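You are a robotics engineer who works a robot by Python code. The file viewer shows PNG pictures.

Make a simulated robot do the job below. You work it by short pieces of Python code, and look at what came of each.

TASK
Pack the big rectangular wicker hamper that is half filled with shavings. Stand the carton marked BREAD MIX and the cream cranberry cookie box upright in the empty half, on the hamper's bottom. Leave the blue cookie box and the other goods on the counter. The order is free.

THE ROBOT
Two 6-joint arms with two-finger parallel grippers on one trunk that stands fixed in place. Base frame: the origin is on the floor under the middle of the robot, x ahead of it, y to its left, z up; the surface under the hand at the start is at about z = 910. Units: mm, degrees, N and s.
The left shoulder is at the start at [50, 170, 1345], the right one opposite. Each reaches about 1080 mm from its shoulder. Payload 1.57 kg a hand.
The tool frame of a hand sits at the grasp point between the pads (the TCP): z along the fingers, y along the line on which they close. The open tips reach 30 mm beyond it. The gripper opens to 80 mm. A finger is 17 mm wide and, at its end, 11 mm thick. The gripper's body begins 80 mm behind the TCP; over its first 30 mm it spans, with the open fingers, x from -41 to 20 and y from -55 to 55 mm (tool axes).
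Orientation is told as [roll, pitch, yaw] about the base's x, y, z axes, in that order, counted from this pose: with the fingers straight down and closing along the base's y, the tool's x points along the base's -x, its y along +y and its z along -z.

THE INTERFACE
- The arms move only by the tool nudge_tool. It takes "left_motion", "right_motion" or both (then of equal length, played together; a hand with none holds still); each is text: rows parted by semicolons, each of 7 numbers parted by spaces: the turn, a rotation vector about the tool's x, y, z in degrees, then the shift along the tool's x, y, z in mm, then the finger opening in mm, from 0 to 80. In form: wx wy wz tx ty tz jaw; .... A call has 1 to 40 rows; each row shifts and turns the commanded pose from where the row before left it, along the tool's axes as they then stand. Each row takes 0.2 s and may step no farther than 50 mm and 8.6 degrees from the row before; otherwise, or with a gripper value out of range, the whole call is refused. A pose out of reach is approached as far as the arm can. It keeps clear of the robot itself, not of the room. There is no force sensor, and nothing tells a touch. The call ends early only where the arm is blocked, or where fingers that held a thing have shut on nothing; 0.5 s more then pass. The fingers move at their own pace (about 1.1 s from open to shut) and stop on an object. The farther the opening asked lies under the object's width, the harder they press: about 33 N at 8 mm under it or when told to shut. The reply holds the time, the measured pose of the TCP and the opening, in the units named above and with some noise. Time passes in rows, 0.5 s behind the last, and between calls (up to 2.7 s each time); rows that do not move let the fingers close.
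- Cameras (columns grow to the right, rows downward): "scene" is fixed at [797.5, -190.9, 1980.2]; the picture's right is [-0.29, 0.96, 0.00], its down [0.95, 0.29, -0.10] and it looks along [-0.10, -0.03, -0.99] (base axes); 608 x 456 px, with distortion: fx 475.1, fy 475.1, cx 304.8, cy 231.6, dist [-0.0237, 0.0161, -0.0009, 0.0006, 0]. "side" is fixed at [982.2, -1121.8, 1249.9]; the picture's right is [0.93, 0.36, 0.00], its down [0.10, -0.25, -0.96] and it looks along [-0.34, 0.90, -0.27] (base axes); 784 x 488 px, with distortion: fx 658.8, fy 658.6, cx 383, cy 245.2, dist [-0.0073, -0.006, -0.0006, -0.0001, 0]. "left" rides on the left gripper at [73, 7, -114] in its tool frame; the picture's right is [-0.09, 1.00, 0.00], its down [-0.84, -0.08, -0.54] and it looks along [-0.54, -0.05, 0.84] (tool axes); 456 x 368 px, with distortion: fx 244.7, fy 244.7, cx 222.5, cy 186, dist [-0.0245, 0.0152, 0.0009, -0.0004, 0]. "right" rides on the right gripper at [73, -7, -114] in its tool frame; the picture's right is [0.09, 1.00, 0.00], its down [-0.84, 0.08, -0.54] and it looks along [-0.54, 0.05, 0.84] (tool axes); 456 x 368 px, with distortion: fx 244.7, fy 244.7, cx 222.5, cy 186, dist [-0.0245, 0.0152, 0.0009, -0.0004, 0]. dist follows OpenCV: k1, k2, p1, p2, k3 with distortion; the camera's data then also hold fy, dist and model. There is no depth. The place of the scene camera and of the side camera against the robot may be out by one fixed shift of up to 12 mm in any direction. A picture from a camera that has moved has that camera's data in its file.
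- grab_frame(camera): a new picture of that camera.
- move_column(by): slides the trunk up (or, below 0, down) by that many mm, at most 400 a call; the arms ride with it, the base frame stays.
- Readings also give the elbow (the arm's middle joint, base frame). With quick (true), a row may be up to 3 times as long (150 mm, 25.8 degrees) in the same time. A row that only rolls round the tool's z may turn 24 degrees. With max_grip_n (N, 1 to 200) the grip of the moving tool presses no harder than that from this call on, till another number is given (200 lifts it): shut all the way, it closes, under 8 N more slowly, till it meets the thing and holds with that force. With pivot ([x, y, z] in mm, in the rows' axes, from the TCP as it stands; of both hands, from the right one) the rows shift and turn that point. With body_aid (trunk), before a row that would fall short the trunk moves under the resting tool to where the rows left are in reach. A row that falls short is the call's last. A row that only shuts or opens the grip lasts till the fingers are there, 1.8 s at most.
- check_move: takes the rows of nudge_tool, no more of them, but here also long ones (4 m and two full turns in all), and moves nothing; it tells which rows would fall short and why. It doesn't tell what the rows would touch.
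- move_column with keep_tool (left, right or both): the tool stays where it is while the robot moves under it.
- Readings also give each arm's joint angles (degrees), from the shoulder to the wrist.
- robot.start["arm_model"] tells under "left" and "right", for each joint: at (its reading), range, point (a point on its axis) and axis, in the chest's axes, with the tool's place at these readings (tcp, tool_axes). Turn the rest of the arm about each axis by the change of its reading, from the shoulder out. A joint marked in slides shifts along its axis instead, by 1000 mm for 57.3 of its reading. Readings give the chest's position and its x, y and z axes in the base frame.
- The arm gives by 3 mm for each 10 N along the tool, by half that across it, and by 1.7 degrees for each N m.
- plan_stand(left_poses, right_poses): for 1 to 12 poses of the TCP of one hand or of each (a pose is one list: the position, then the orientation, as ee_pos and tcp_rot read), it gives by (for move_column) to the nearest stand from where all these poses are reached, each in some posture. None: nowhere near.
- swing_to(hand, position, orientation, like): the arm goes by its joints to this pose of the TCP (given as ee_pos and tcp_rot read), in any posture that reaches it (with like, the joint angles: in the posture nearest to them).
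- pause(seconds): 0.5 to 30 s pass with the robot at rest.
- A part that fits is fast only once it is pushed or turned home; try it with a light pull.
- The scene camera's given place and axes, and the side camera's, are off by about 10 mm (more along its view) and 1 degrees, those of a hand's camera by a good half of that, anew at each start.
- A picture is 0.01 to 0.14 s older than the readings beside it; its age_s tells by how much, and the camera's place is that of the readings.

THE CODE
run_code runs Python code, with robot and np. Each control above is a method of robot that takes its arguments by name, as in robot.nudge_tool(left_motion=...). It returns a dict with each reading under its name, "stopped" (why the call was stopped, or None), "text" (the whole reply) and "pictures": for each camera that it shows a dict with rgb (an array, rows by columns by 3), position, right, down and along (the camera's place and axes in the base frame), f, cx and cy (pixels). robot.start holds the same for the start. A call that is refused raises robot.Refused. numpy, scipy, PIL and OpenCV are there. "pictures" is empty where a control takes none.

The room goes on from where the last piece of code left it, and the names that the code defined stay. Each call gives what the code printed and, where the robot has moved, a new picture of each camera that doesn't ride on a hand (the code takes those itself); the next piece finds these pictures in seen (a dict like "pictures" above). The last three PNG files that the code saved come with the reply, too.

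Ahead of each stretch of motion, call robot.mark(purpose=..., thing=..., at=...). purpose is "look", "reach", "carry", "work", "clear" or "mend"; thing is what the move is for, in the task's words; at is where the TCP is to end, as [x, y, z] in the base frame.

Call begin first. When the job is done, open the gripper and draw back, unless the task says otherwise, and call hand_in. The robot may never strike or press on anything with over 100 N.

Request:
begin()

```text
The code runs in /workdir/runs/start0.
time: 0.0
left_ee_pos: [633.0, -8.6, 1123.3]
left_tcp_rot: [0.1, 0.0, 0.0]
left_finger_gap: 80.0
left_joint angles: [-16.9, 0.0, 5.8, 6.1, 0.0, -90.0, 16.9]
left_elbow: [535.2, 22.5, 1344.2]
right_ee_pos: [561.6, -428.0, 1123.5]
right_tcp_rot: [0.0, 0.0, 0.1]
right_finger_gap: 79.8
right_joint angles: [26.8, 0.0, 4.9, 4.9, 0.0, -90.0, -26.8]
right_elbow: [473.3, -383.5, 1345.0]
trunk travel left (down, up): [-850.0, 120.0]
chest position: [1.2, -0.3, 1344.1]
chest axes: [[1.0, 0.0002, -0.0004], [-0.0002, 1.0, 0.0006], [0.0004, -0.0006, 1.0]]
at 0 s; pictures: scene, side
```

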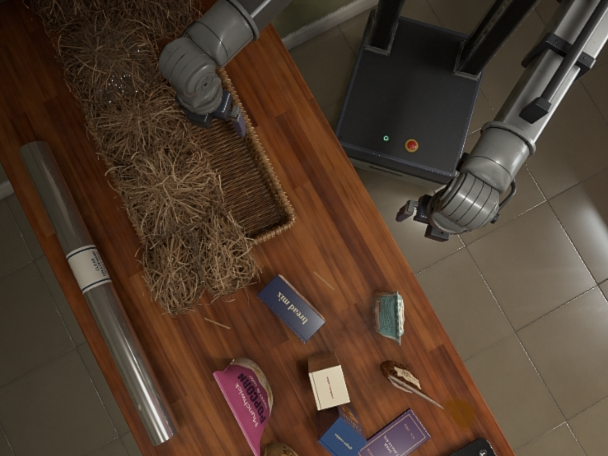

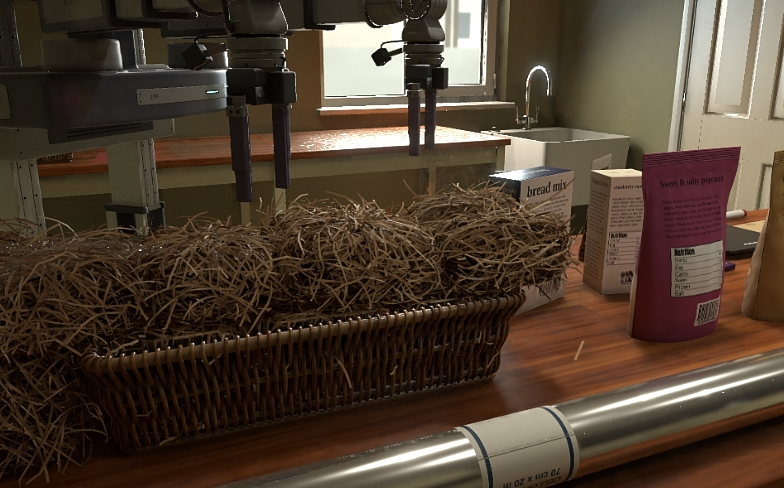

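```python
import numpy as np, cv2
from PIL import Image
print(robot.start.keys())
print(robot.start['arm_model'])
P={}
for c in ['scene','side','left','right']:
    r=robot.grab_frame(camera=c)
    P[c]=r['pictures'][c]
    print(c,{k:v for k,v in P[c].items() if k!='rgb'})
def up(rgb,name,s=2,box=None):
    im=Image.fromarray(rgb)
    if box: im=im.crop(box)
    im=im.resize((int(im.width*s),int(im.height*s)),Image.LANCZOS); im.save(name)
up(P['scene']['rgb'],'a.png',2.5)
up(P['left']['rgb'],'b.png',2)
up(P['right']['rgb'],'c.png',2)
```

```text
dict_keys(['stopped', 'text', 'time', 'left_ee_pos', 'left_tcp_rot', 'left_finger_gap', 'left_joint angles', 'left_elbow', 'right_ee_pos', 'right_tcp_rot', 'right_finger_gap', 'right_joint angles', 'right_elbow', 'trunk travel left (down, up)', 'chest position', 'chest axes', 'pictures', 'arm_model'])
{'left': {'at': [-16.93, 0.0, 5.85, 6.13, -0.01, -90.0, 16.95], 'range': [[-107.0, 107.0], [0.0, 0.0], [0.0, 14.0], [0.0, 14.0], [-164.0, 164.0], [-115.0, 115.0], [-172.0, 172.0]], 'point': [[49.5, 170.7, -109.4], [49.4, 170.8, 0.6], [415.0, 59.6, 0.8], [536.4, 22.6, 0.9], [536.4, 22.6, 0.9], [632.1, -6.5, 1.0], [632.1, -6.5, -64.0]], 'axis': [[-0.0004, 0.0006, 1.0], [0.0, 0.0, 0.0], [0.9567, -0.2912, 0.0006], [0.9567, -0.2912, 0.0006], [-0.9567, 0.2912, -0.0006], [-0.2911, -0.9567, 0.0004], [-0.0005, 0.0005, 1.0]], 'slides': [False, False, True, True, False, False, False], 'tcp': [632.2, -6.6, -219.0], 'tool_axes': [[-1.0, -0.0004, -0.0005], [-0.0004, 1.0, -0.0005], [0.0005, -0.0005, -1.0]]}, 'right': {'at': [26.81, 0.0, 4.94, 4.94, 0.02, -89.96, -26.83], 'range': [[-107.0, 107.0], [0.0, 0.0], [0.0, 14.0], [0.0, 14.0], [-164.0, 164.0], [-115.0, 115.0], [-172.0, 172.0]], 'point': [[49.5, -169.3, -109.2], [49.4, -169.2, 0.8], [376.3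, -334.4, 1.0], [471.1, -382.3, 1.1], [471.1, -382.3, 1.1], [560.3, -427.4, 1.2], [560.4, -427.4, -63.8]], 'axis': [[0.0004, -0.0006, -1.0], [0.0, 0.0, 0.0], [0.8925, -0.4511, 0.0007], [0.8925, -0.4511, 0.0007], [0.8925, -0.4511, 0.0007], [-0.4511, -0.8925, 0.0001], [0.0012, -0.0007, -1.0]], 'slides': [False, False, True, True, False, False, False], 'tcp': [560.6, -427.5, -218.8], 'tool_axes': [[-1.0, -0.0004, -0.0012], [-0.0004, 1.0, -0.0007], [0.0012, -0.0007, -1.0]]}}
scene {'position': array([ 797.5, -190.9, 1980.2]), 'right': array([-0.2948,  0.9556,  0.    ]), 'down': array([ 0.9506,  0.2933, -0.1022]), 'along': array([-0.0976, -0.0301, -0.9948]), 'f': 475.1, 'cx': 304.8, 'cy': 231.6, 'fy': 475.1, 'dist': array([-0.0237,  0.0161, -0.0009,  0.0006,  0.    ]), 'model': 'radial', 'age_s': 0.093}
side {'position': array([  982.2, -1121.8,  1249.9]), 'right': array([0.9345, 0.356 , 0.    ]), 'down': array([ 0.0962, -0.2527, -0.9628]), 'along': array([-0.3427,  0.8997, -0.2704]), 'f': 658.8, 'cx': 383.0, 'cy': 245.2, 'fy': 658.6, 'dist': array([-0.0073, -0.006 , -0.0006, -0.0001,  0.    ]), 'model': 'radial', 'age_s': 0.085}
left {'position': array([ 559.7,   -1.7, 1237.5]), 'right': array([ 9.270e-02,  9.957e-01, -3.000e-04]), 'down': array([ 0.8367, -0.0778,  0.5421]), 'along': array([ 0.5396, -0.0506, -0.8404]), 'f': 244.7, 'cx': 222.5, 'cy': 186.0, 'fy': 244.7, 'dist': array([-0.0245,  0.0152,  0.0009, -0.0004,  0.    ]), 'model': 'radial', 'age_s': 0.038}
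right {'position': array([ 488.8, -435.5, 1236.9]), 'right': array([-9.050e-02,  9.959e-01,  8.000e-04]), 'down': array([0.8373, 0.0757, 0.5414]), 'along': array([ 0.5392,  0.0497, -0.8408]), 'f': 244.7, 'cx': 222.5, 'cy': 186.0, 'fy': 244.7, 'dist': array([-0.0245,  0.0152,  0.0009, -0.0004,  0.    ]), 'model': 'radial', 'age_s': 0.047}
at 0 s; pictures: a.png, b.png, c.png
```

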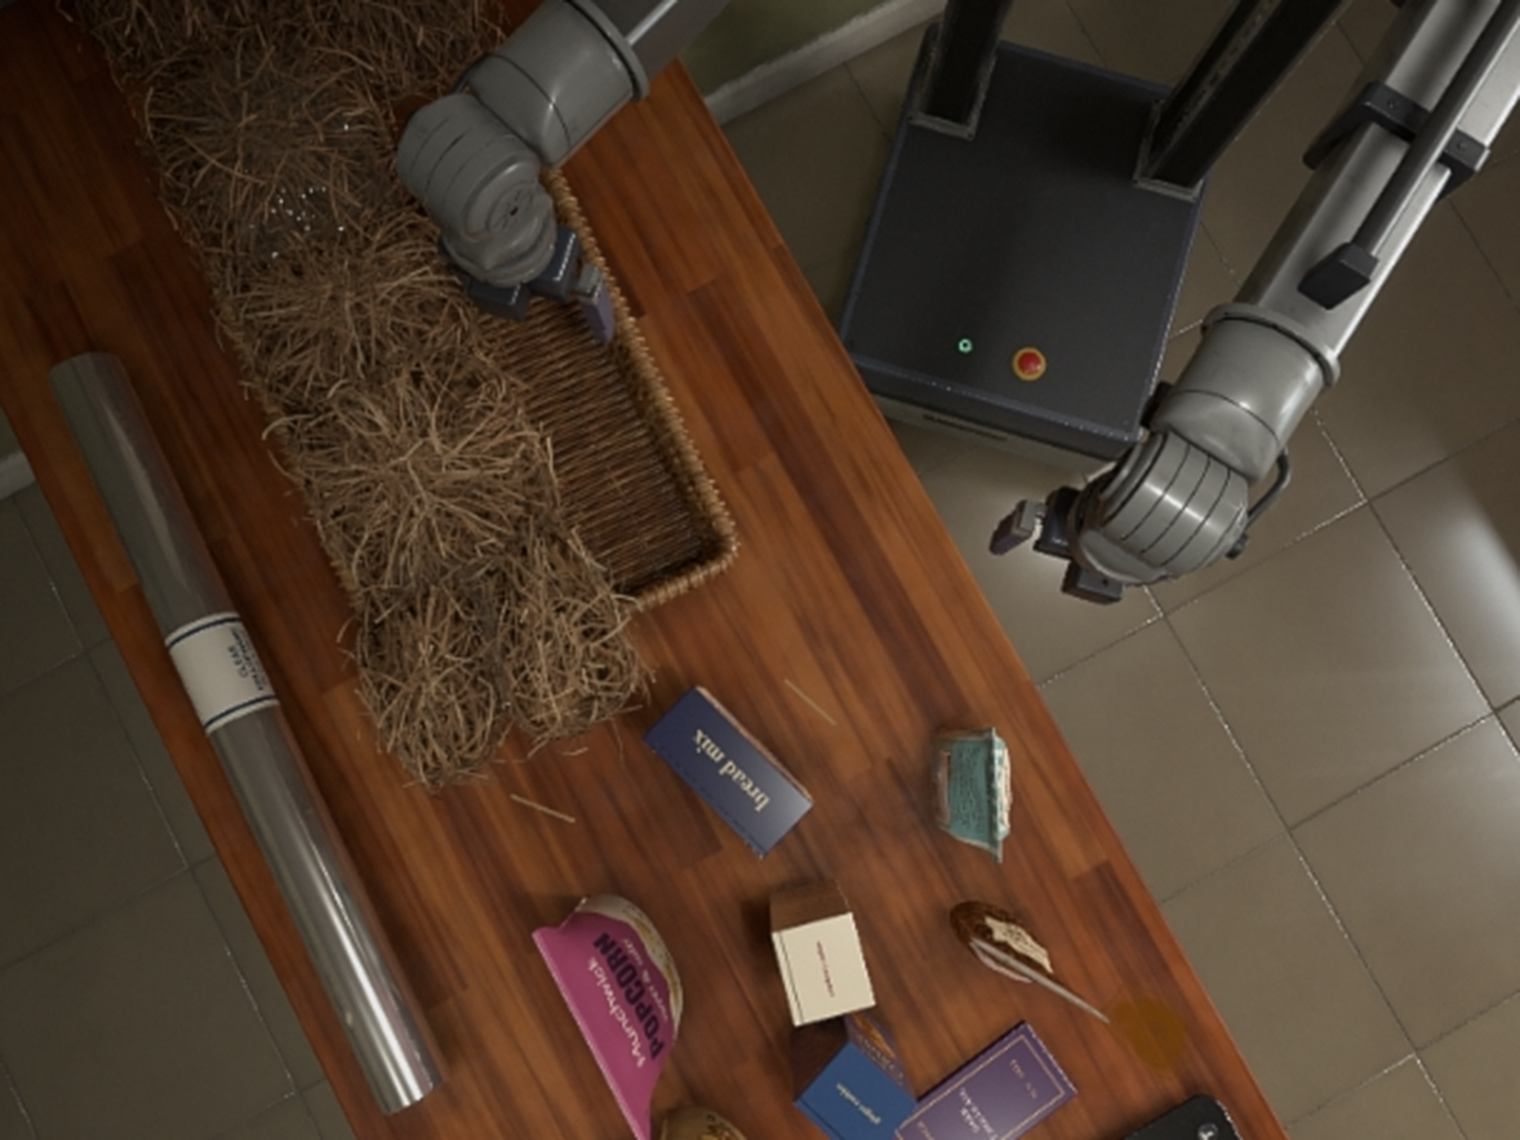

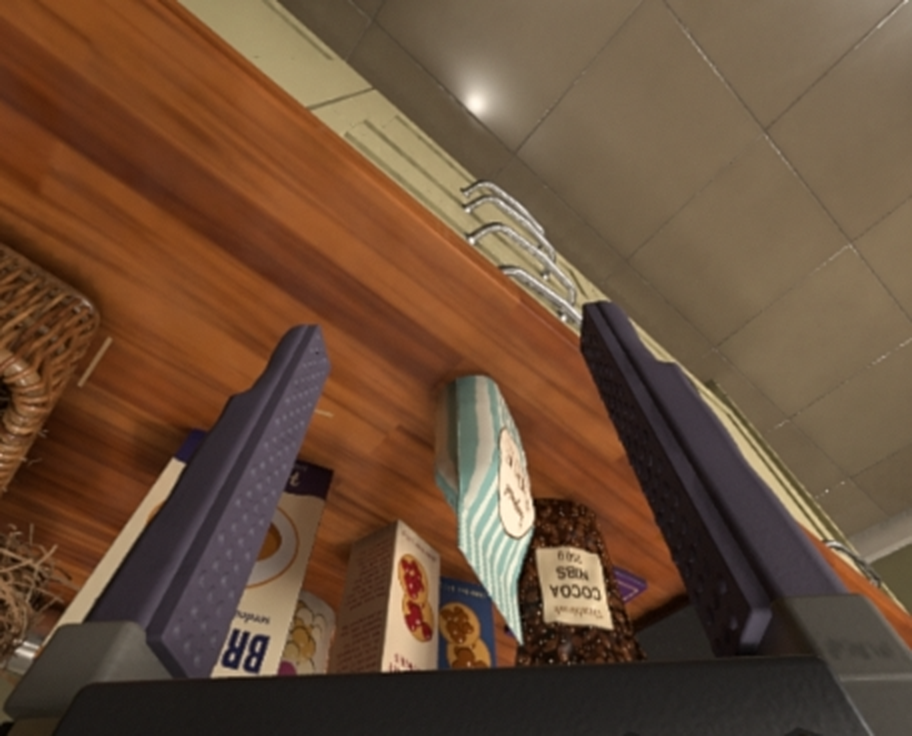

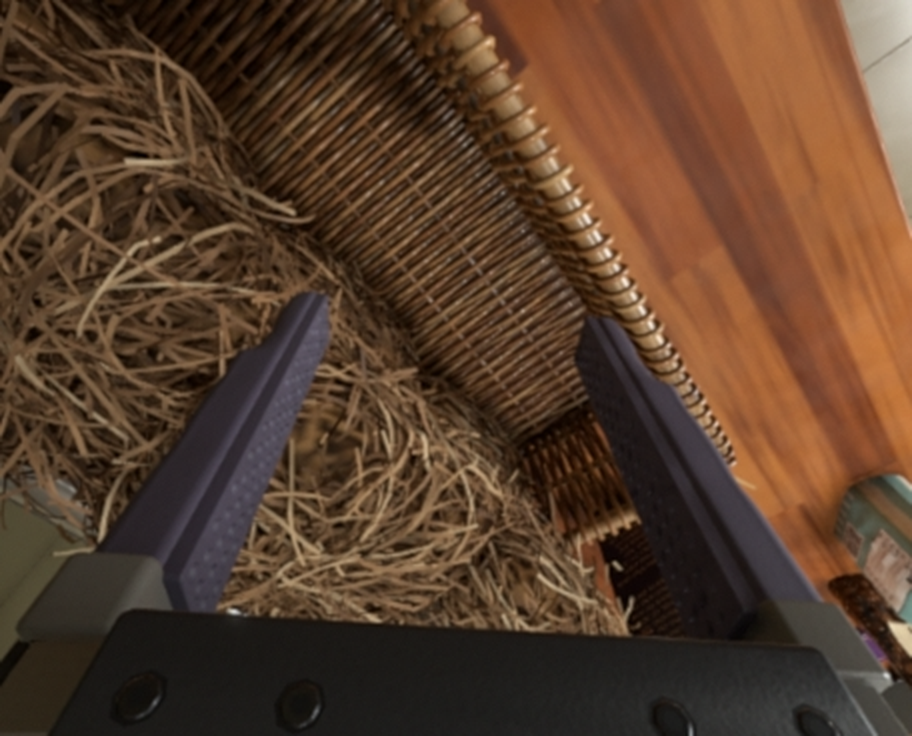

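```python
up(P['side']['rgb'],'a.png',4,(440,120,784,360))
up(P['scene']['rgb'],'b.png',6,(230,250,460,456))
up(P['scene']['rgb'],'c.png',5,(100,40,320,320))
for m in ['0 0 0 0 0 40 80','0 0 0 0 0 200 80','0 0 0 0 0 -100 80','0 0 0 -300 0 0 80','0 0 0 -400 0 0 80']:
    print(m, robot.check_move(left_motion=m)['text'])
```

```text
0 0 0 0 0 40 80 left hand would fall short: row 1 (row 1: the arm can't take that pose from this posture; short by 40.0 mm and 0.0 degrees; no clear posture reaches the last pose from here; with body_aid the robot looks for a place from which the rows are in reach)
0 0 0 0 0 200 80 left hand would fall short: row 1 (row 1: the arm can't take that pose from this posture; short by 200.0 mm and 0.0 degrees; the last pose is in reach with the trunk moved by -200.0 mm; with body_aid the robot looks for a place from which the rows are in reach)
0 0 0 0 0 -100 80 left hand would fall short: row 1 (row 1: the arm can't take that pose from this posture; short by 100.0 mm and 0.0 degrees; the last pose is in reach with the trunk moved by 100.0 mm; with body_aid the robot looks for a place from which the rows are in reach)
0 0 0 -300 0 0 80 left hand would fall short: row 1 (row 1: joint 2, 3 at its end (1 is at the shoulder); short by 29.0 mm and 0.0 degrees; no clear posture reaches the last pose from here; with body_aid the robot looks for a place from which the rows are in reach)
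0 0 0 -400 0 0 80 left hand would fall short: row 1 (row 1: joint 2, 3 at its end (1 is at the shoulder); short by 129.0 mm and 0.0 degrees; no clear posture reaches the last pose from here; with body_aid the robot looks for a place from which the rows are in reach)
at 0 s; pictures: scene, side, a.png, b.png, c.png
```

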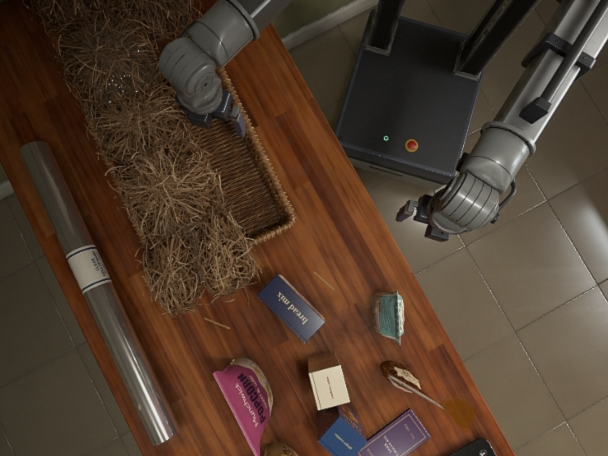

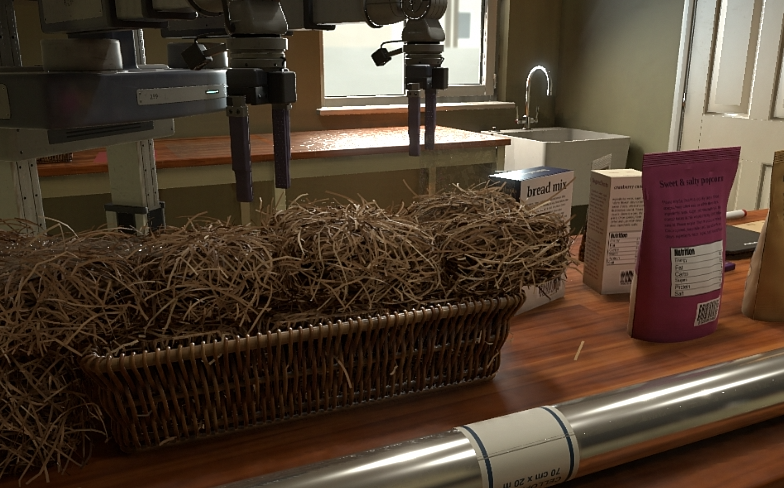

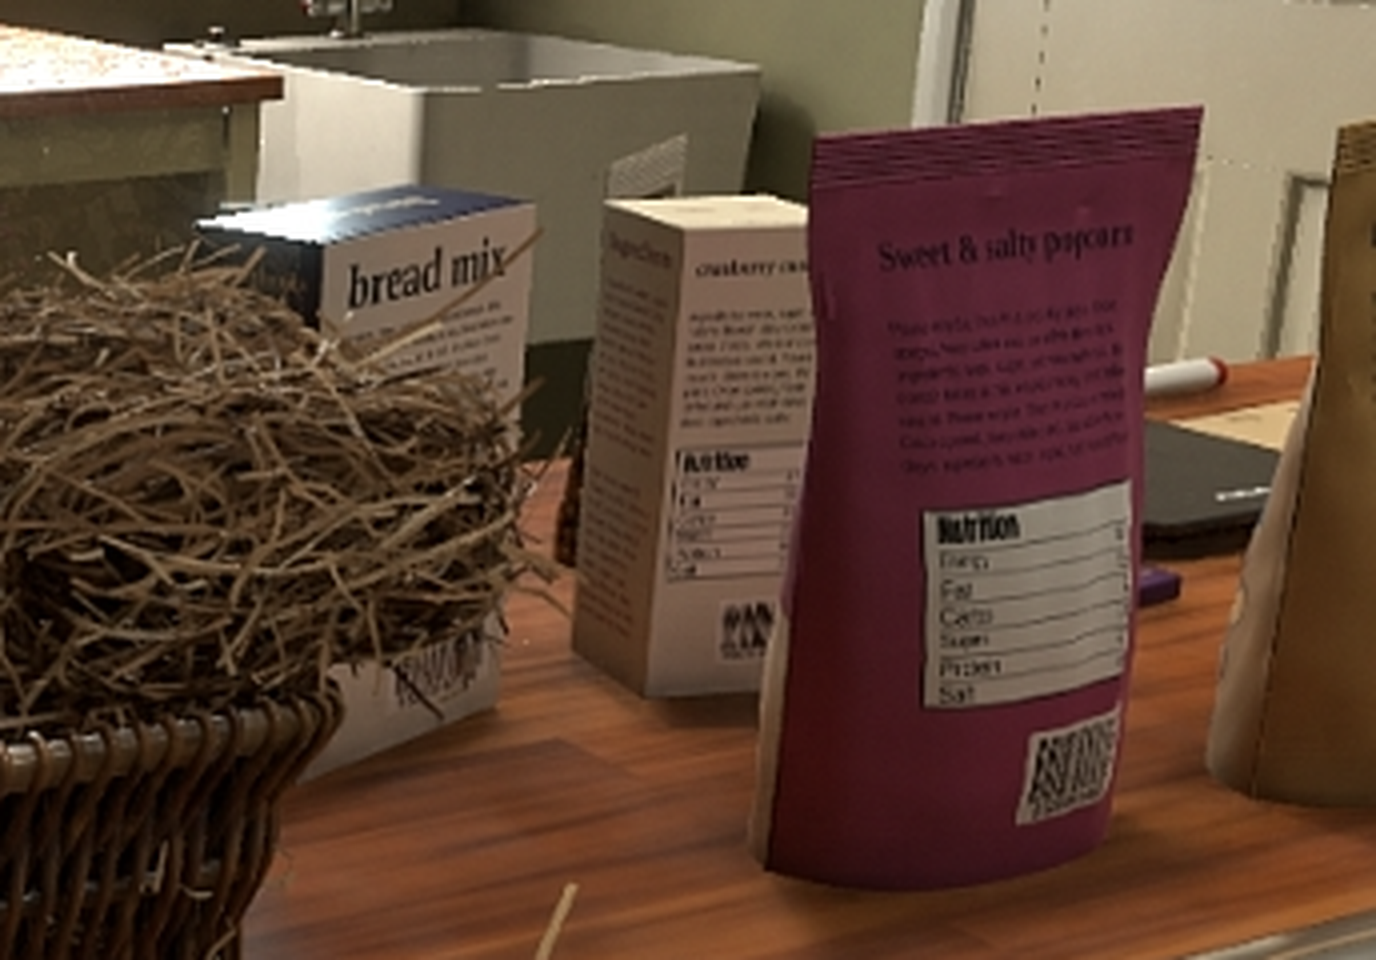

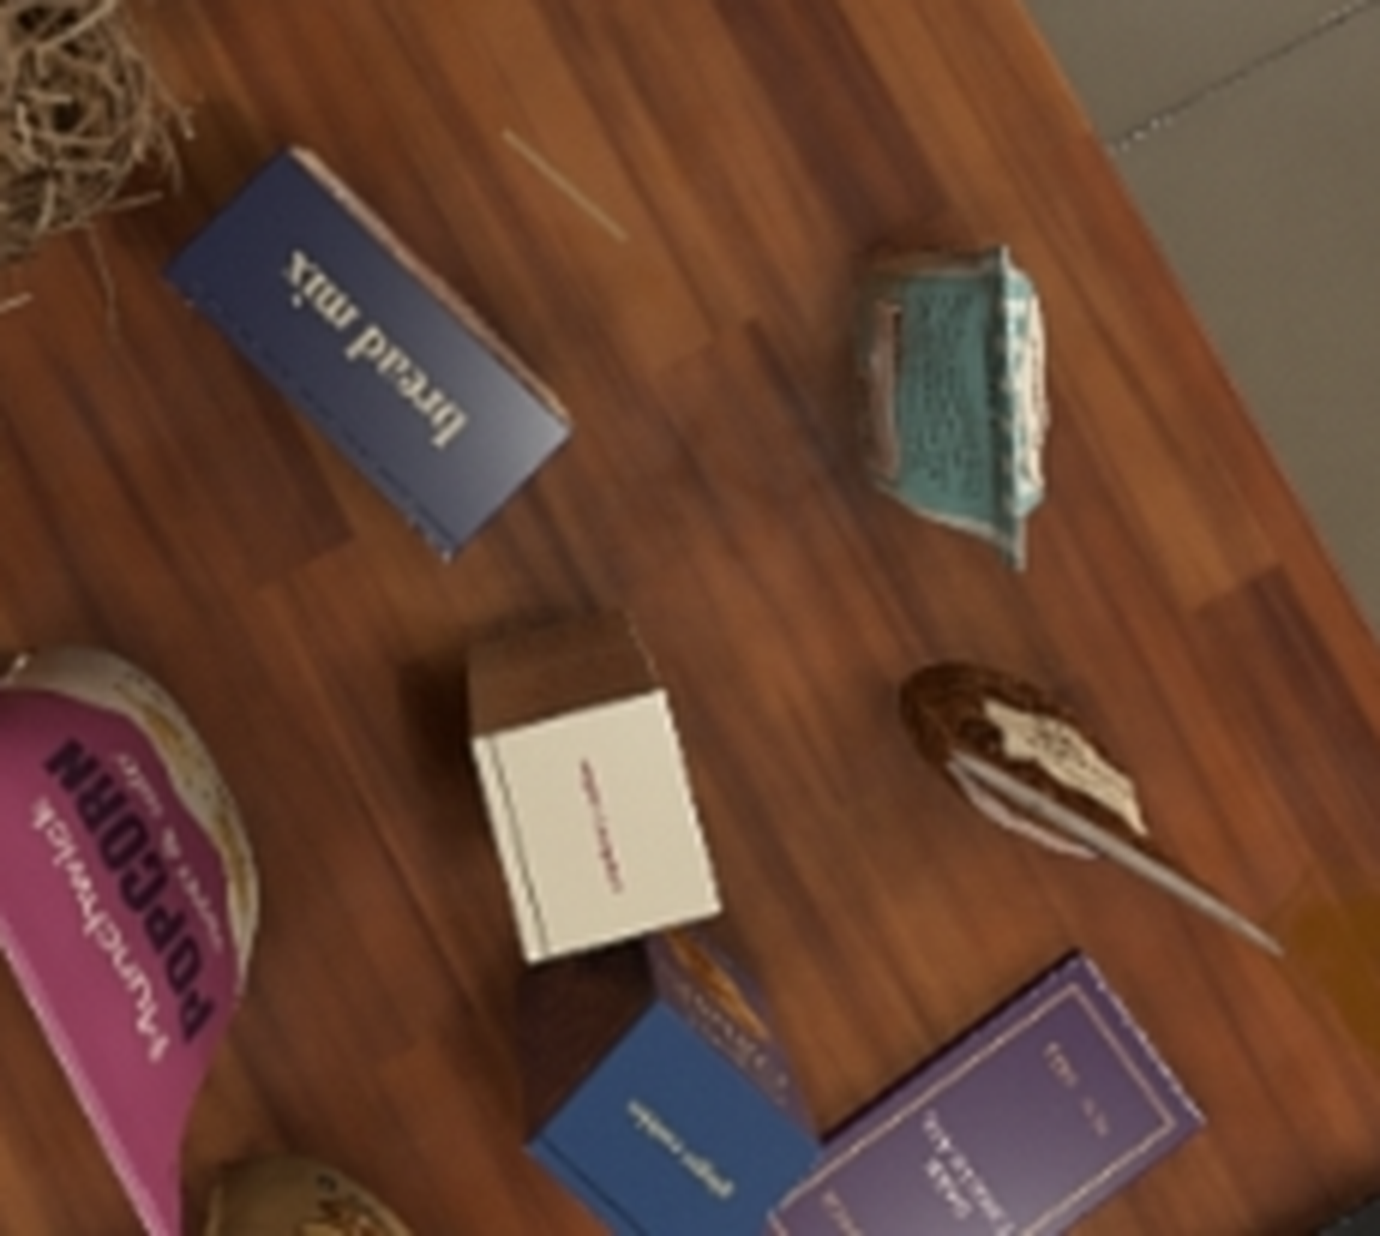

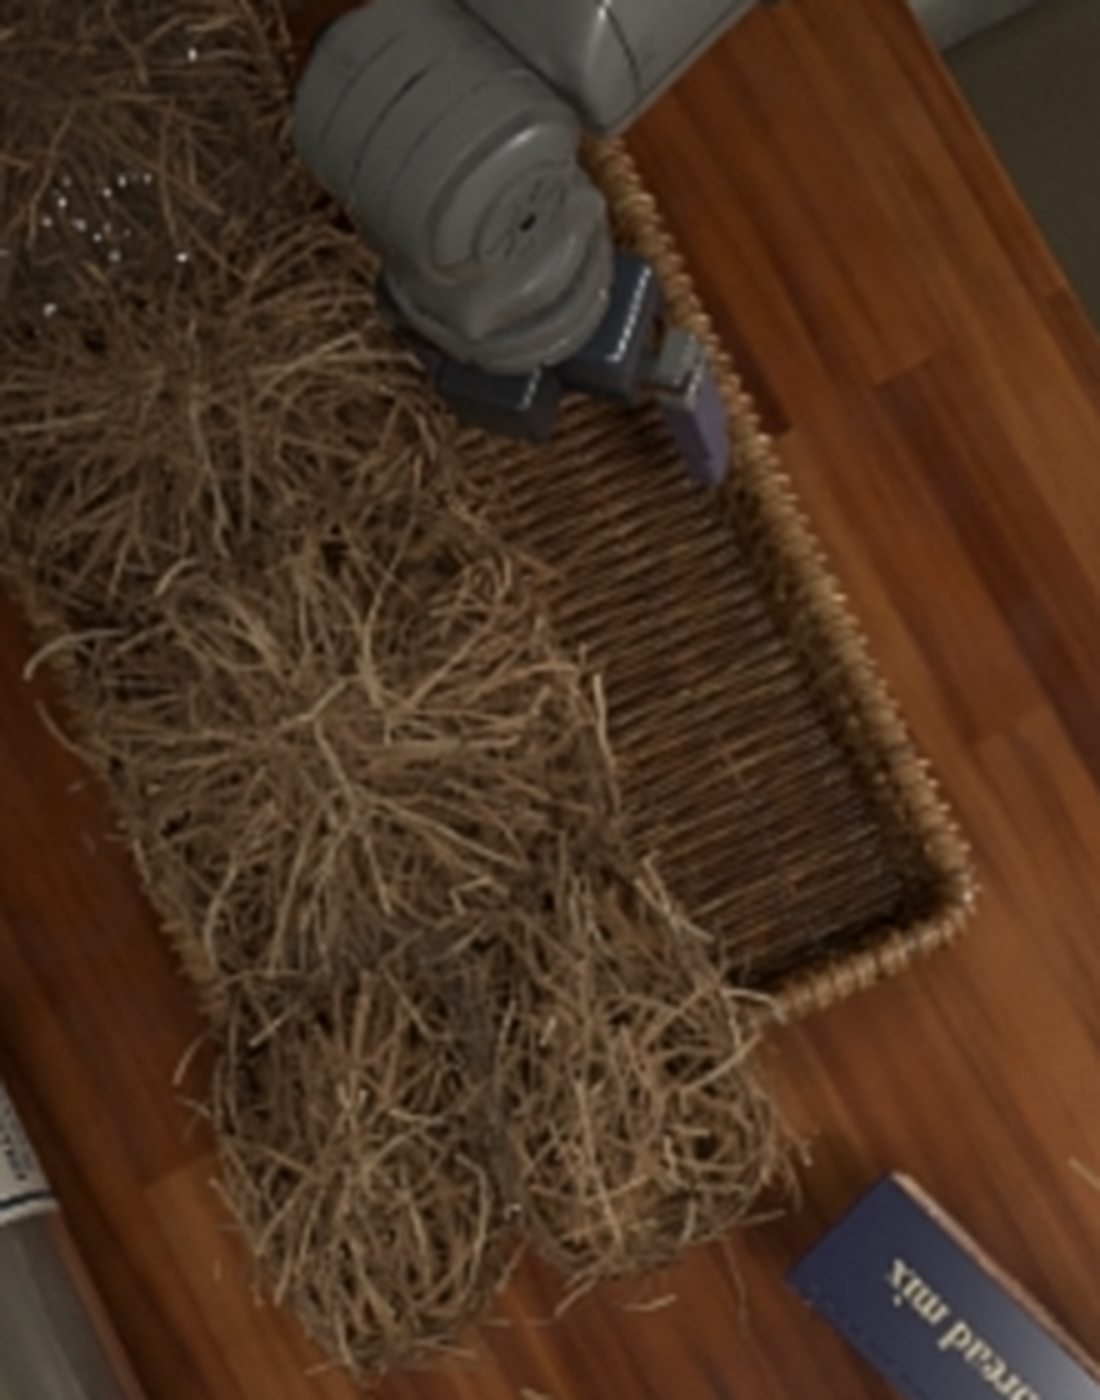

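```python
def K(p): return np.array([[p['f'],0,p['cx']],[0,p.get('fy',p['f']),p['cy']],[0,0,1]])
def ray(p,uv):
    n=cv2.undistortPoints(np.array([[uv]],float),K(p),np.array(p['dist'],float))[0,0]
    d=n[0]*np.array(p['right'])+n[1]*np.array(p['down'])+np.array(p['along'])
    return np.array(p['position'],float),d/np.linalg.norm(d)
def onz(p,uv,z):
    o,d=ray(p,uv); return o+d*(z-o[2])/d[2]
def proj(p,X):
    X=np.atleast_2d(np.array(X,float))-p['position']
    c=np.stack([X@p['right'],X@p['down'],X@p['along']],1)
    return cv2.projectPoints(c,np.zeros(3),np.zeros(3),K(p),np.array(p['dist'],float))[0][:,0]
def tri(*obs):
    A=np.zeros((3,3));b=np.zeros(3);R=[]
    for p,uv in obs:
        o,d=ray(p,uv);M=np.eye(3)-np.outer(d,d);A+=M;b+=M@o;R.append((o,M))
    X=np.linalg.solve(A,b)
    return X.round(1),[round(float(np.linalg.norm(M@(X-o))),1) for o,M in R]
np.set_printoptions(suppress=True,precision=1)
S,D,L,Rr=P['scene'],P['side'],P['left'],P['right']
sb=lambda x,y:(230+x/6-.5,250+y/6-.5)
sd=lambda x,y:(440+x/4-.5,120+y/4-.5)
sc=lambda x,y:(100+x/5-.5,40+y/5-.5)
h2=lambda x,y:(x/2-.5,y/2-.5)
print('bread')
for a,b in [((165,272),(326,243)),((448,560),(535,203)),((572,430),(412,186)),((290,150),(195,222))]:
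    print(tri((S,sb(*a)),(D,sd(*b))))
print('cookie')
for a,b in [((474,740),(605,200)),((528,964),(683,228)),((663,689),(770,195))]:
    print(tri((S,sb(*a)),(D,sd(*b))))
print('cookie bottom',tri((S,sb(468,655)),(D,sd(572,650))), onz(D,sd(572,650),910),onz(D,sd(645,697),910), onz(S,sb(468,655),910),onz(S,sb(630,612),910), onz(L,h2(399,521),910))
print('bread bottom',onz(D,sd(497,708),910), onz(L,h2(334,470),910), onz(L,h2(193,430),910))
print('rim', [onz(S,sc(*a),1000) for a in [(620,150),(965,900),(780,1010),(200,1000),(40,620)]])
print('floor', [onz(S,sc(*a),920) for a in [(715,510),(905,905),(740,975)]])
for n,q in [('L',robot.start['left_ee_pos']),('R',robot.start['right_ee_pos'])]:
    for s in (-1,1):
        X=np.array(q)+[0,s*45,-30]
        print(n,s,proj(S,X),proj(D,X))
```

```text
bread
(array([ 848.6, -267.1, 1099.8]), [0.2, 0.2])
(array([ 905.2, -158.7, 1099.9]), [1.0, 1.0])
(array([ 857.8, -133.9, 1099.6]), [0.1, 0.1])
(array([ 801. , -241.8, 1099.8]), [0.9, 0.9])
cookie
(array([ 940.5, -136.7, 1101.5]), [14.1, 14.1])
(array([ 983.1, -102.6, 1092.7]), [31.1, 31.1])
(array([ 953.7,  -83. , 1091.6]), [28.5, 28.5])
cookie bottom (array([ 942.8, -137.2,  931.2]), [14.3, 14.3]) [925.5 -80.6 910. ] [ 955.9 -127.7  910. ] [ 960.4 -134.4  910. ] [927.9 -82.  910. ] [939.4 -84.  910. ]
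bread bottom [ 904.9 -159.9  910. ] [ 865.6 -133.2  910. ] [ 808.1 -244.9  910. ]
rim [array([ 417.5, -491.6, 1000. ]), array([ 684.7, -252.5, 1000. ]), array([ 751.1, -312. , 1000. ]), array([ 818.4, -543.8, 1000. ]), array([ 686.2, -661.9, 1000. ])]
floor [array([ 537.4, -420.5,  920. ]), array([ 685.6, -282.6,  920. ]), array([ 737.6, -343.9,  920. ])]
L -1 [[400.2 218.1]] [[414.6 155.6]]
L 1 [[446.2 232.1]] [[430.  149.2]]
R -1 [[201.  119.3]] [[244.4 199.2]]
R 1 [[245.4 132.6]] [[282.4 185.9]]
at 0 s; pictures: none, as the robot has not moved
```

```python
for a,b in [((474,740),(683,228)),((663,689),(605,200)),((720,910),(770,195))]:
    print(tri((S,sb(*a)),(D,sd(*b))))
C=np.array([onz(S,sb(*a),1090) for a in [(474,740),(528,964),(720,910),(663,689)]])
print(C,C.mean(0),[np.linalg.norm(C[i]-C[i-1]) for i in range(4)],[np.degrees(np.arctan2(*(C[i]-C[i-1])[[1,0]])) for i in range(4)])
B=np.array([onz(S,sb(*a),1100) for a in [(165,272),(448,560),(572,430),(290,150)]])
print(B,B.mean(0),[np.linalg.norm(B[i]-B[i-1]) for i in range(4)],[np.degrees(np.arctan2(*(B[i]-B[i-1])[[1,0]])) for i in range(4)])
def ortho(p,z,x0=300,x1=1100,y0=-800,y1=200,s=1.5,grid=True):
    xs=np.arange(x1,x0,-1/s); ys=np.arange(y1,y0,-1/s)
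    Y,X=np.meshgrid(ys,xs)
    pts=np.stack([X.ravel(),Y.ravel(),np.full(X.size,z)],1)
    Xc=pts-p['position']; c=np.stack([Xc@p['right'],Xc@p['down'],Xc@p['along']],1)
    x=c[:,0]/c[:,2];y=c[:,1]/c[:,2];r2=x*x+y*y;k1,k2,p1,p2,_=p['dist']
    f=1+k1*r2+k2*r2*r2
    u=(x*f+2*p1*x*y+p2*(r2+2*x*x))*p['f']+p['cx'];v=(y*f+p1*(r2+2*y*y)+2*p2*x*y)*p['fy']+p['cy']
    u[c[:,2]<1]=-10
    im=cv2.remap(p['rgb'],u.reshape(X.shape).astype('f4'),v.reshape(X.shape).astype('f4'),cv2.INTER_CUBIC)
    im=(255*(im/255.)**0.7).astype('u1')
    if grid:
        o=im.copy()
        for x in range(int(np.ceil(x0/50)*50),x1,50):
            r=int((x1-x)*s);cv2.line(o,(0,r),(im.shape[1],r),(0,255,255),1);cv2.putText(im,str(x),(2,r-2),0,.45,(255,255,0),1);cv2.putText(o,str(x),(2,r-2),0,.45,(255,255,0),1)
        for y in range(int(np.ceil(y0/50)*50),y1,50):
            r=int((y1-y)*s);cv2.line(o,(r,0),(r,im.shape[0]),(0,255,255),1);cv2.putText(im,str(y),(r+2,12),0,.45,(255,255,0),1);cv2.putText(o,str(y),(r+2,12),0,.45,(255,255,0),1)
        im=cv2.addWeighted(im,.7,o,.3,0)
    return im
Image.fromarray(ortho(S,1010)).save('a.png')
Image.fromarray(ortho(Rr,1010,350,850,-700,-150,2)).save('b.png')
Image.fromarray(ortho(Rr,920,350,850,-700,-150,2)).save('c.png')
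```

```text
(array([ 955.3, -134.8, 1090.3]), [1.4, 1.4])
(array([ 924.3,  -84.1, 1090.8]), [0.7, 0.7])
(array([ 982.5,  -48.5, 1090.8]), [0.6, 0.6])
[[ 956.8 -134.7 1090. ]
 [1015.7  -99.5 1090. ]
 [ 983.2  -48.4 1090. ]
 [ 925.2  -83.9 1090. ]] [ 970.2  -91.6 1090. ] [np.float64(59.801507769840256), np.float64(68.58721849169221), np.float64(60.51958769506342), np.float64(68.06186281358298)] [np.float64(-58.05798982293335), np.float64(30.90158640694729), np.float64(122.43063138152272), np.float64(-148.50375045715492)]
[[ 848.8 -267.1 1100. ]
 [ 906.2 -158.6 1100. ]
 [ 857.7 -134.  1100. ]
 [ 801.9 -241.6 1100. ]] [ 853.7 -200.3 1100. ] [np.float64(53.34116038823734), np.float64(122.72319505418633), np.float64(54.33017576297057), np.float64(121.27897546835672)] [np.float64(-28.486374697647687), np.float64(62.12341078518008), np.float64(153.0520472728526), np.float64(-117.41128798669577)]
at 0 s; pictures: a.png, b.png, c.png
```

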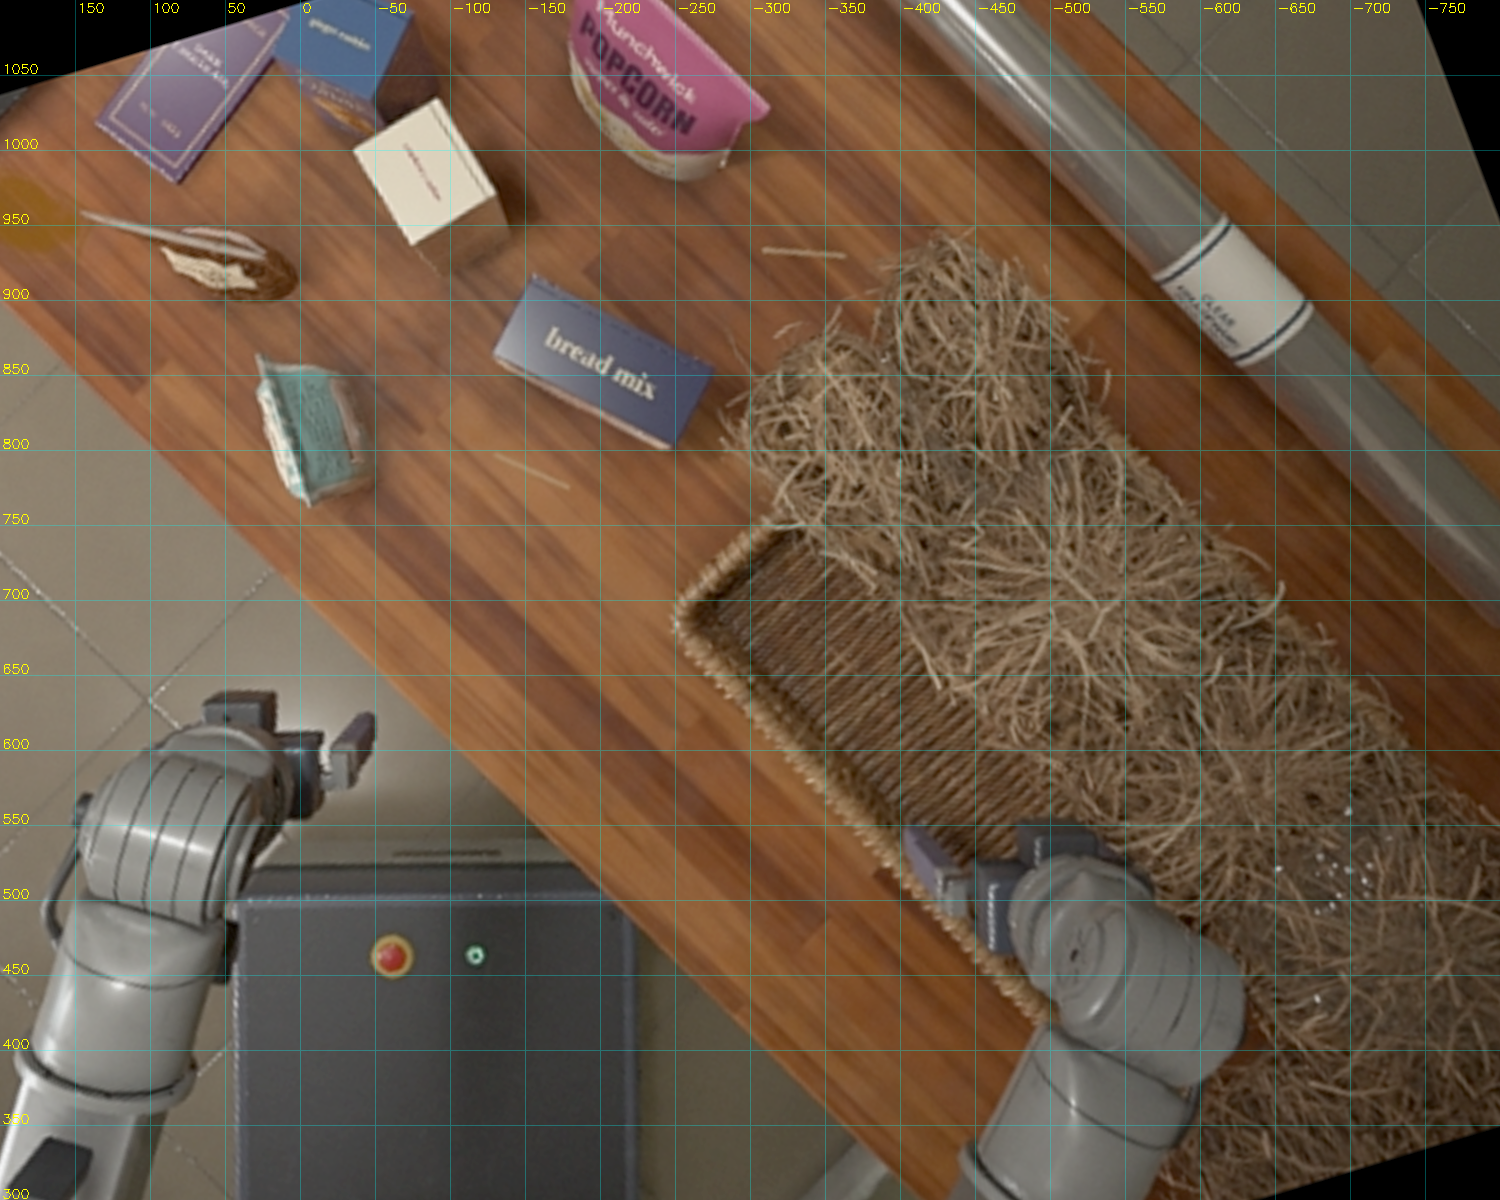

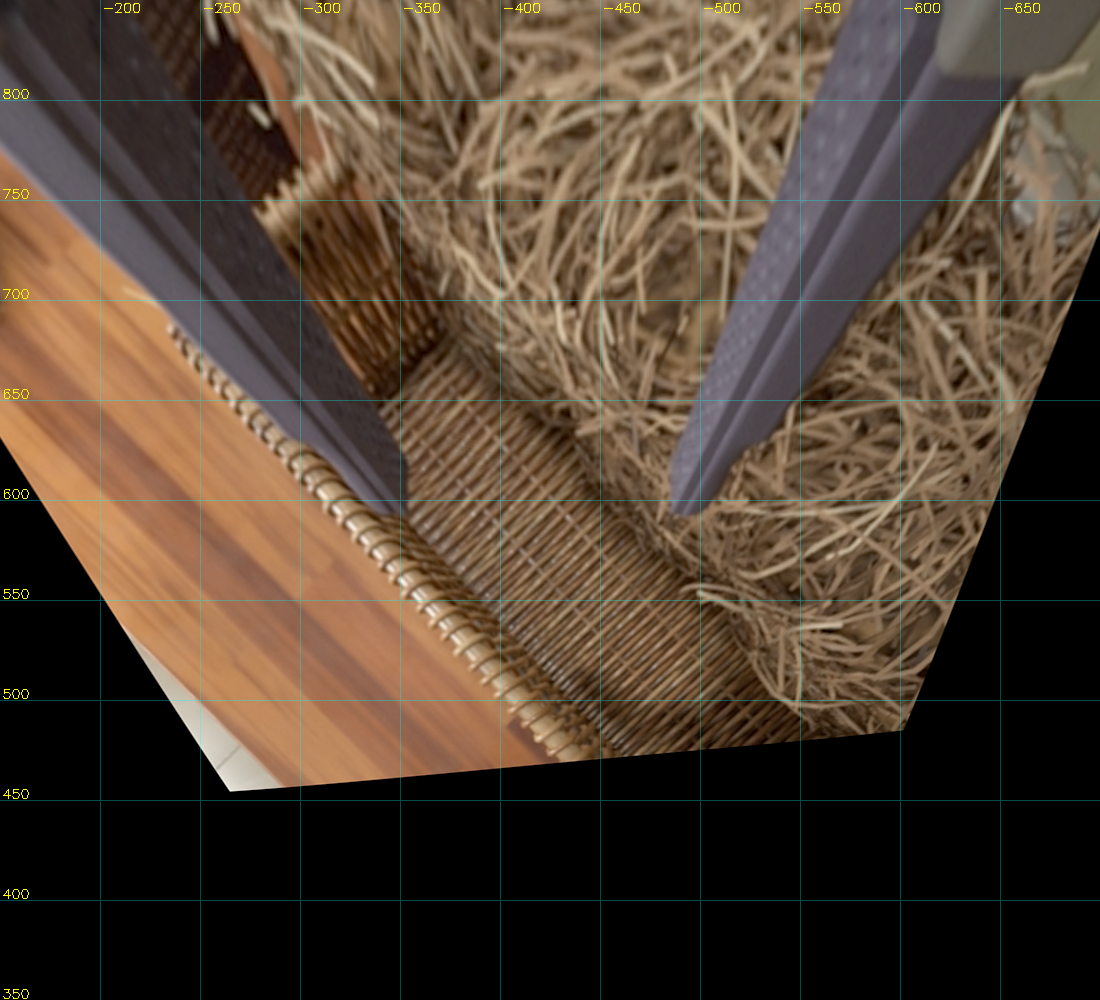

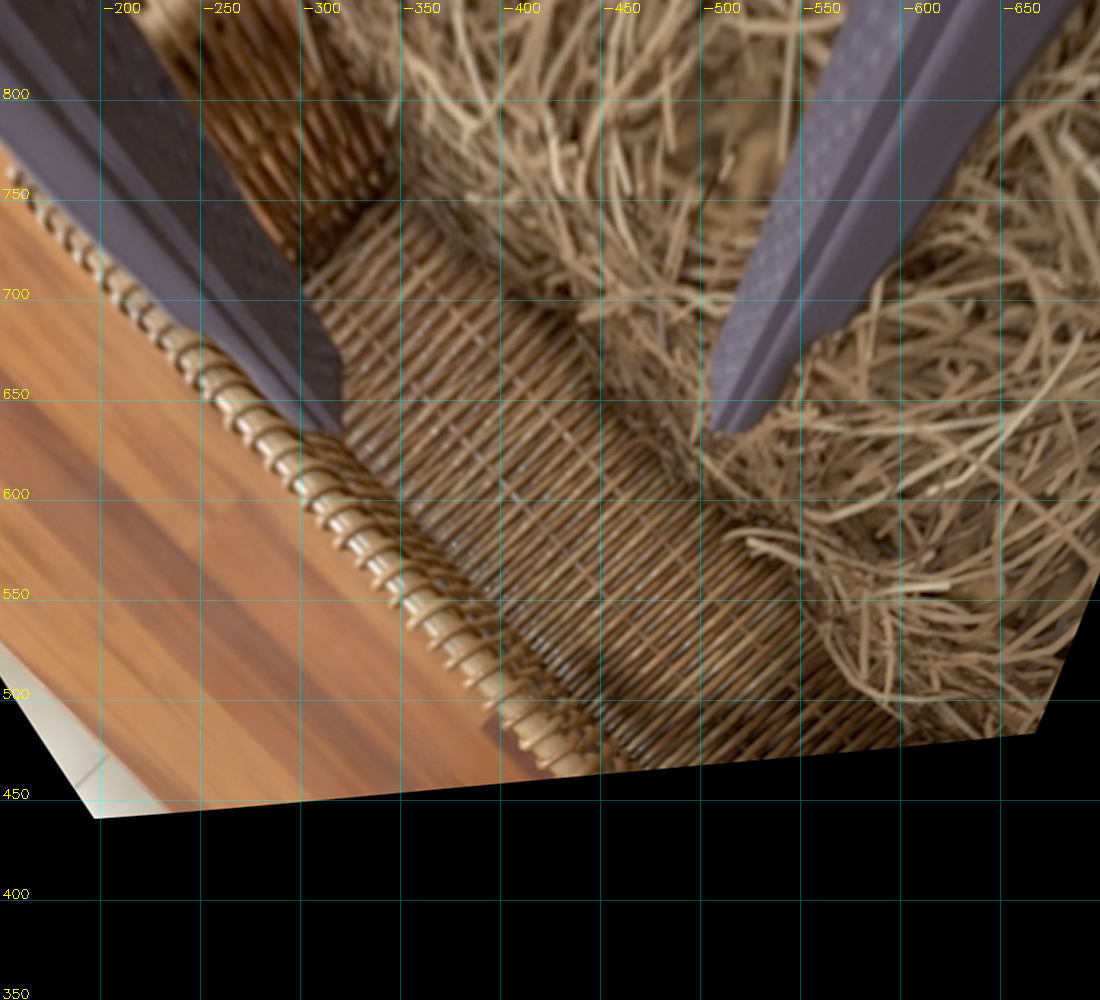

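```python
def avg(c,n=6):
    ps=[robot.grab_frame(camera=c)['pictures'][c] for _ in range(n)]
    p=dict(ps[0]); p['rgb']=np.mean([q['rgb'] for q in ps],0).round().astype('u1')
    for k in ['position','right','down','along']: p[k]=np.mean([q[k] for q in ps],0)
    return p
S,D,L,Rr=[avg(c) for c in ['scene','side','left','right']]
def tiles(items,name,h=20,s=10,cols=4,g=0.7):
    T=[]
    for p,uv,marks in items:
        u,v=int(round(uv[0])),int(round(uv[1]))
        im=cv2.copyMakeBorder(p['rgb'],100,100,100,100,0)[v+100-h:v+100+h,u+100-h:u+100+h]
        im=cv2.resize(im,None,fx=s,fy=s,interpolation=cv2.INTER_CUBIC)
        im=(255*(im/255.)**g).astype('u1')
        for m in marks:
            cv2.drawMarker(im,(int((m[0]-(u-h)+.5)*s),int((m[1]-(v-h)+.5)*s)),(0,255,0),cv2.MARKER_CROSS,10,1)
        cv2.putText(im,f'{u-h},{v-h}',(3,14),0,.5,(255,255,0),1)
        T.append(im)
    while len(T)%cols: T.append(np.zeros_like(T[0]))
    Image.fromarray(np.vstack([np.hstack(T[i:i+cols]) for i in range(0,len(T),cols)])).save(name)
def tipc(q,s): return [np.array(q)+[dx,s*dy,-30] for dx in(-8.5,8.5) for dy in (40,51)]
ql,qr=robot.start['left_ee_pos'],robot.start['right_ee_pos']
it=[]
for p,q,s in [(S,ql,-1),(S,qr,1),(D,ql,-1),(D,ql,1),(D,qr,-1),(D,qr,1),(L,ql,-1),(L,ql,1),(Rr,qr,-1),(Rr,qr,1)]:
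    m=proj(p,tipc(q,s)); it.append((p,m.mean(0),m))
tiles(it,'a.png')
up((255*(D['rgb']/255.)**.7).astype('u1'),'b.png',2)
up(L['rgb'],'c.png',3)
```

```text
at 0 s; pictures: a.png, b.png, c.png
```

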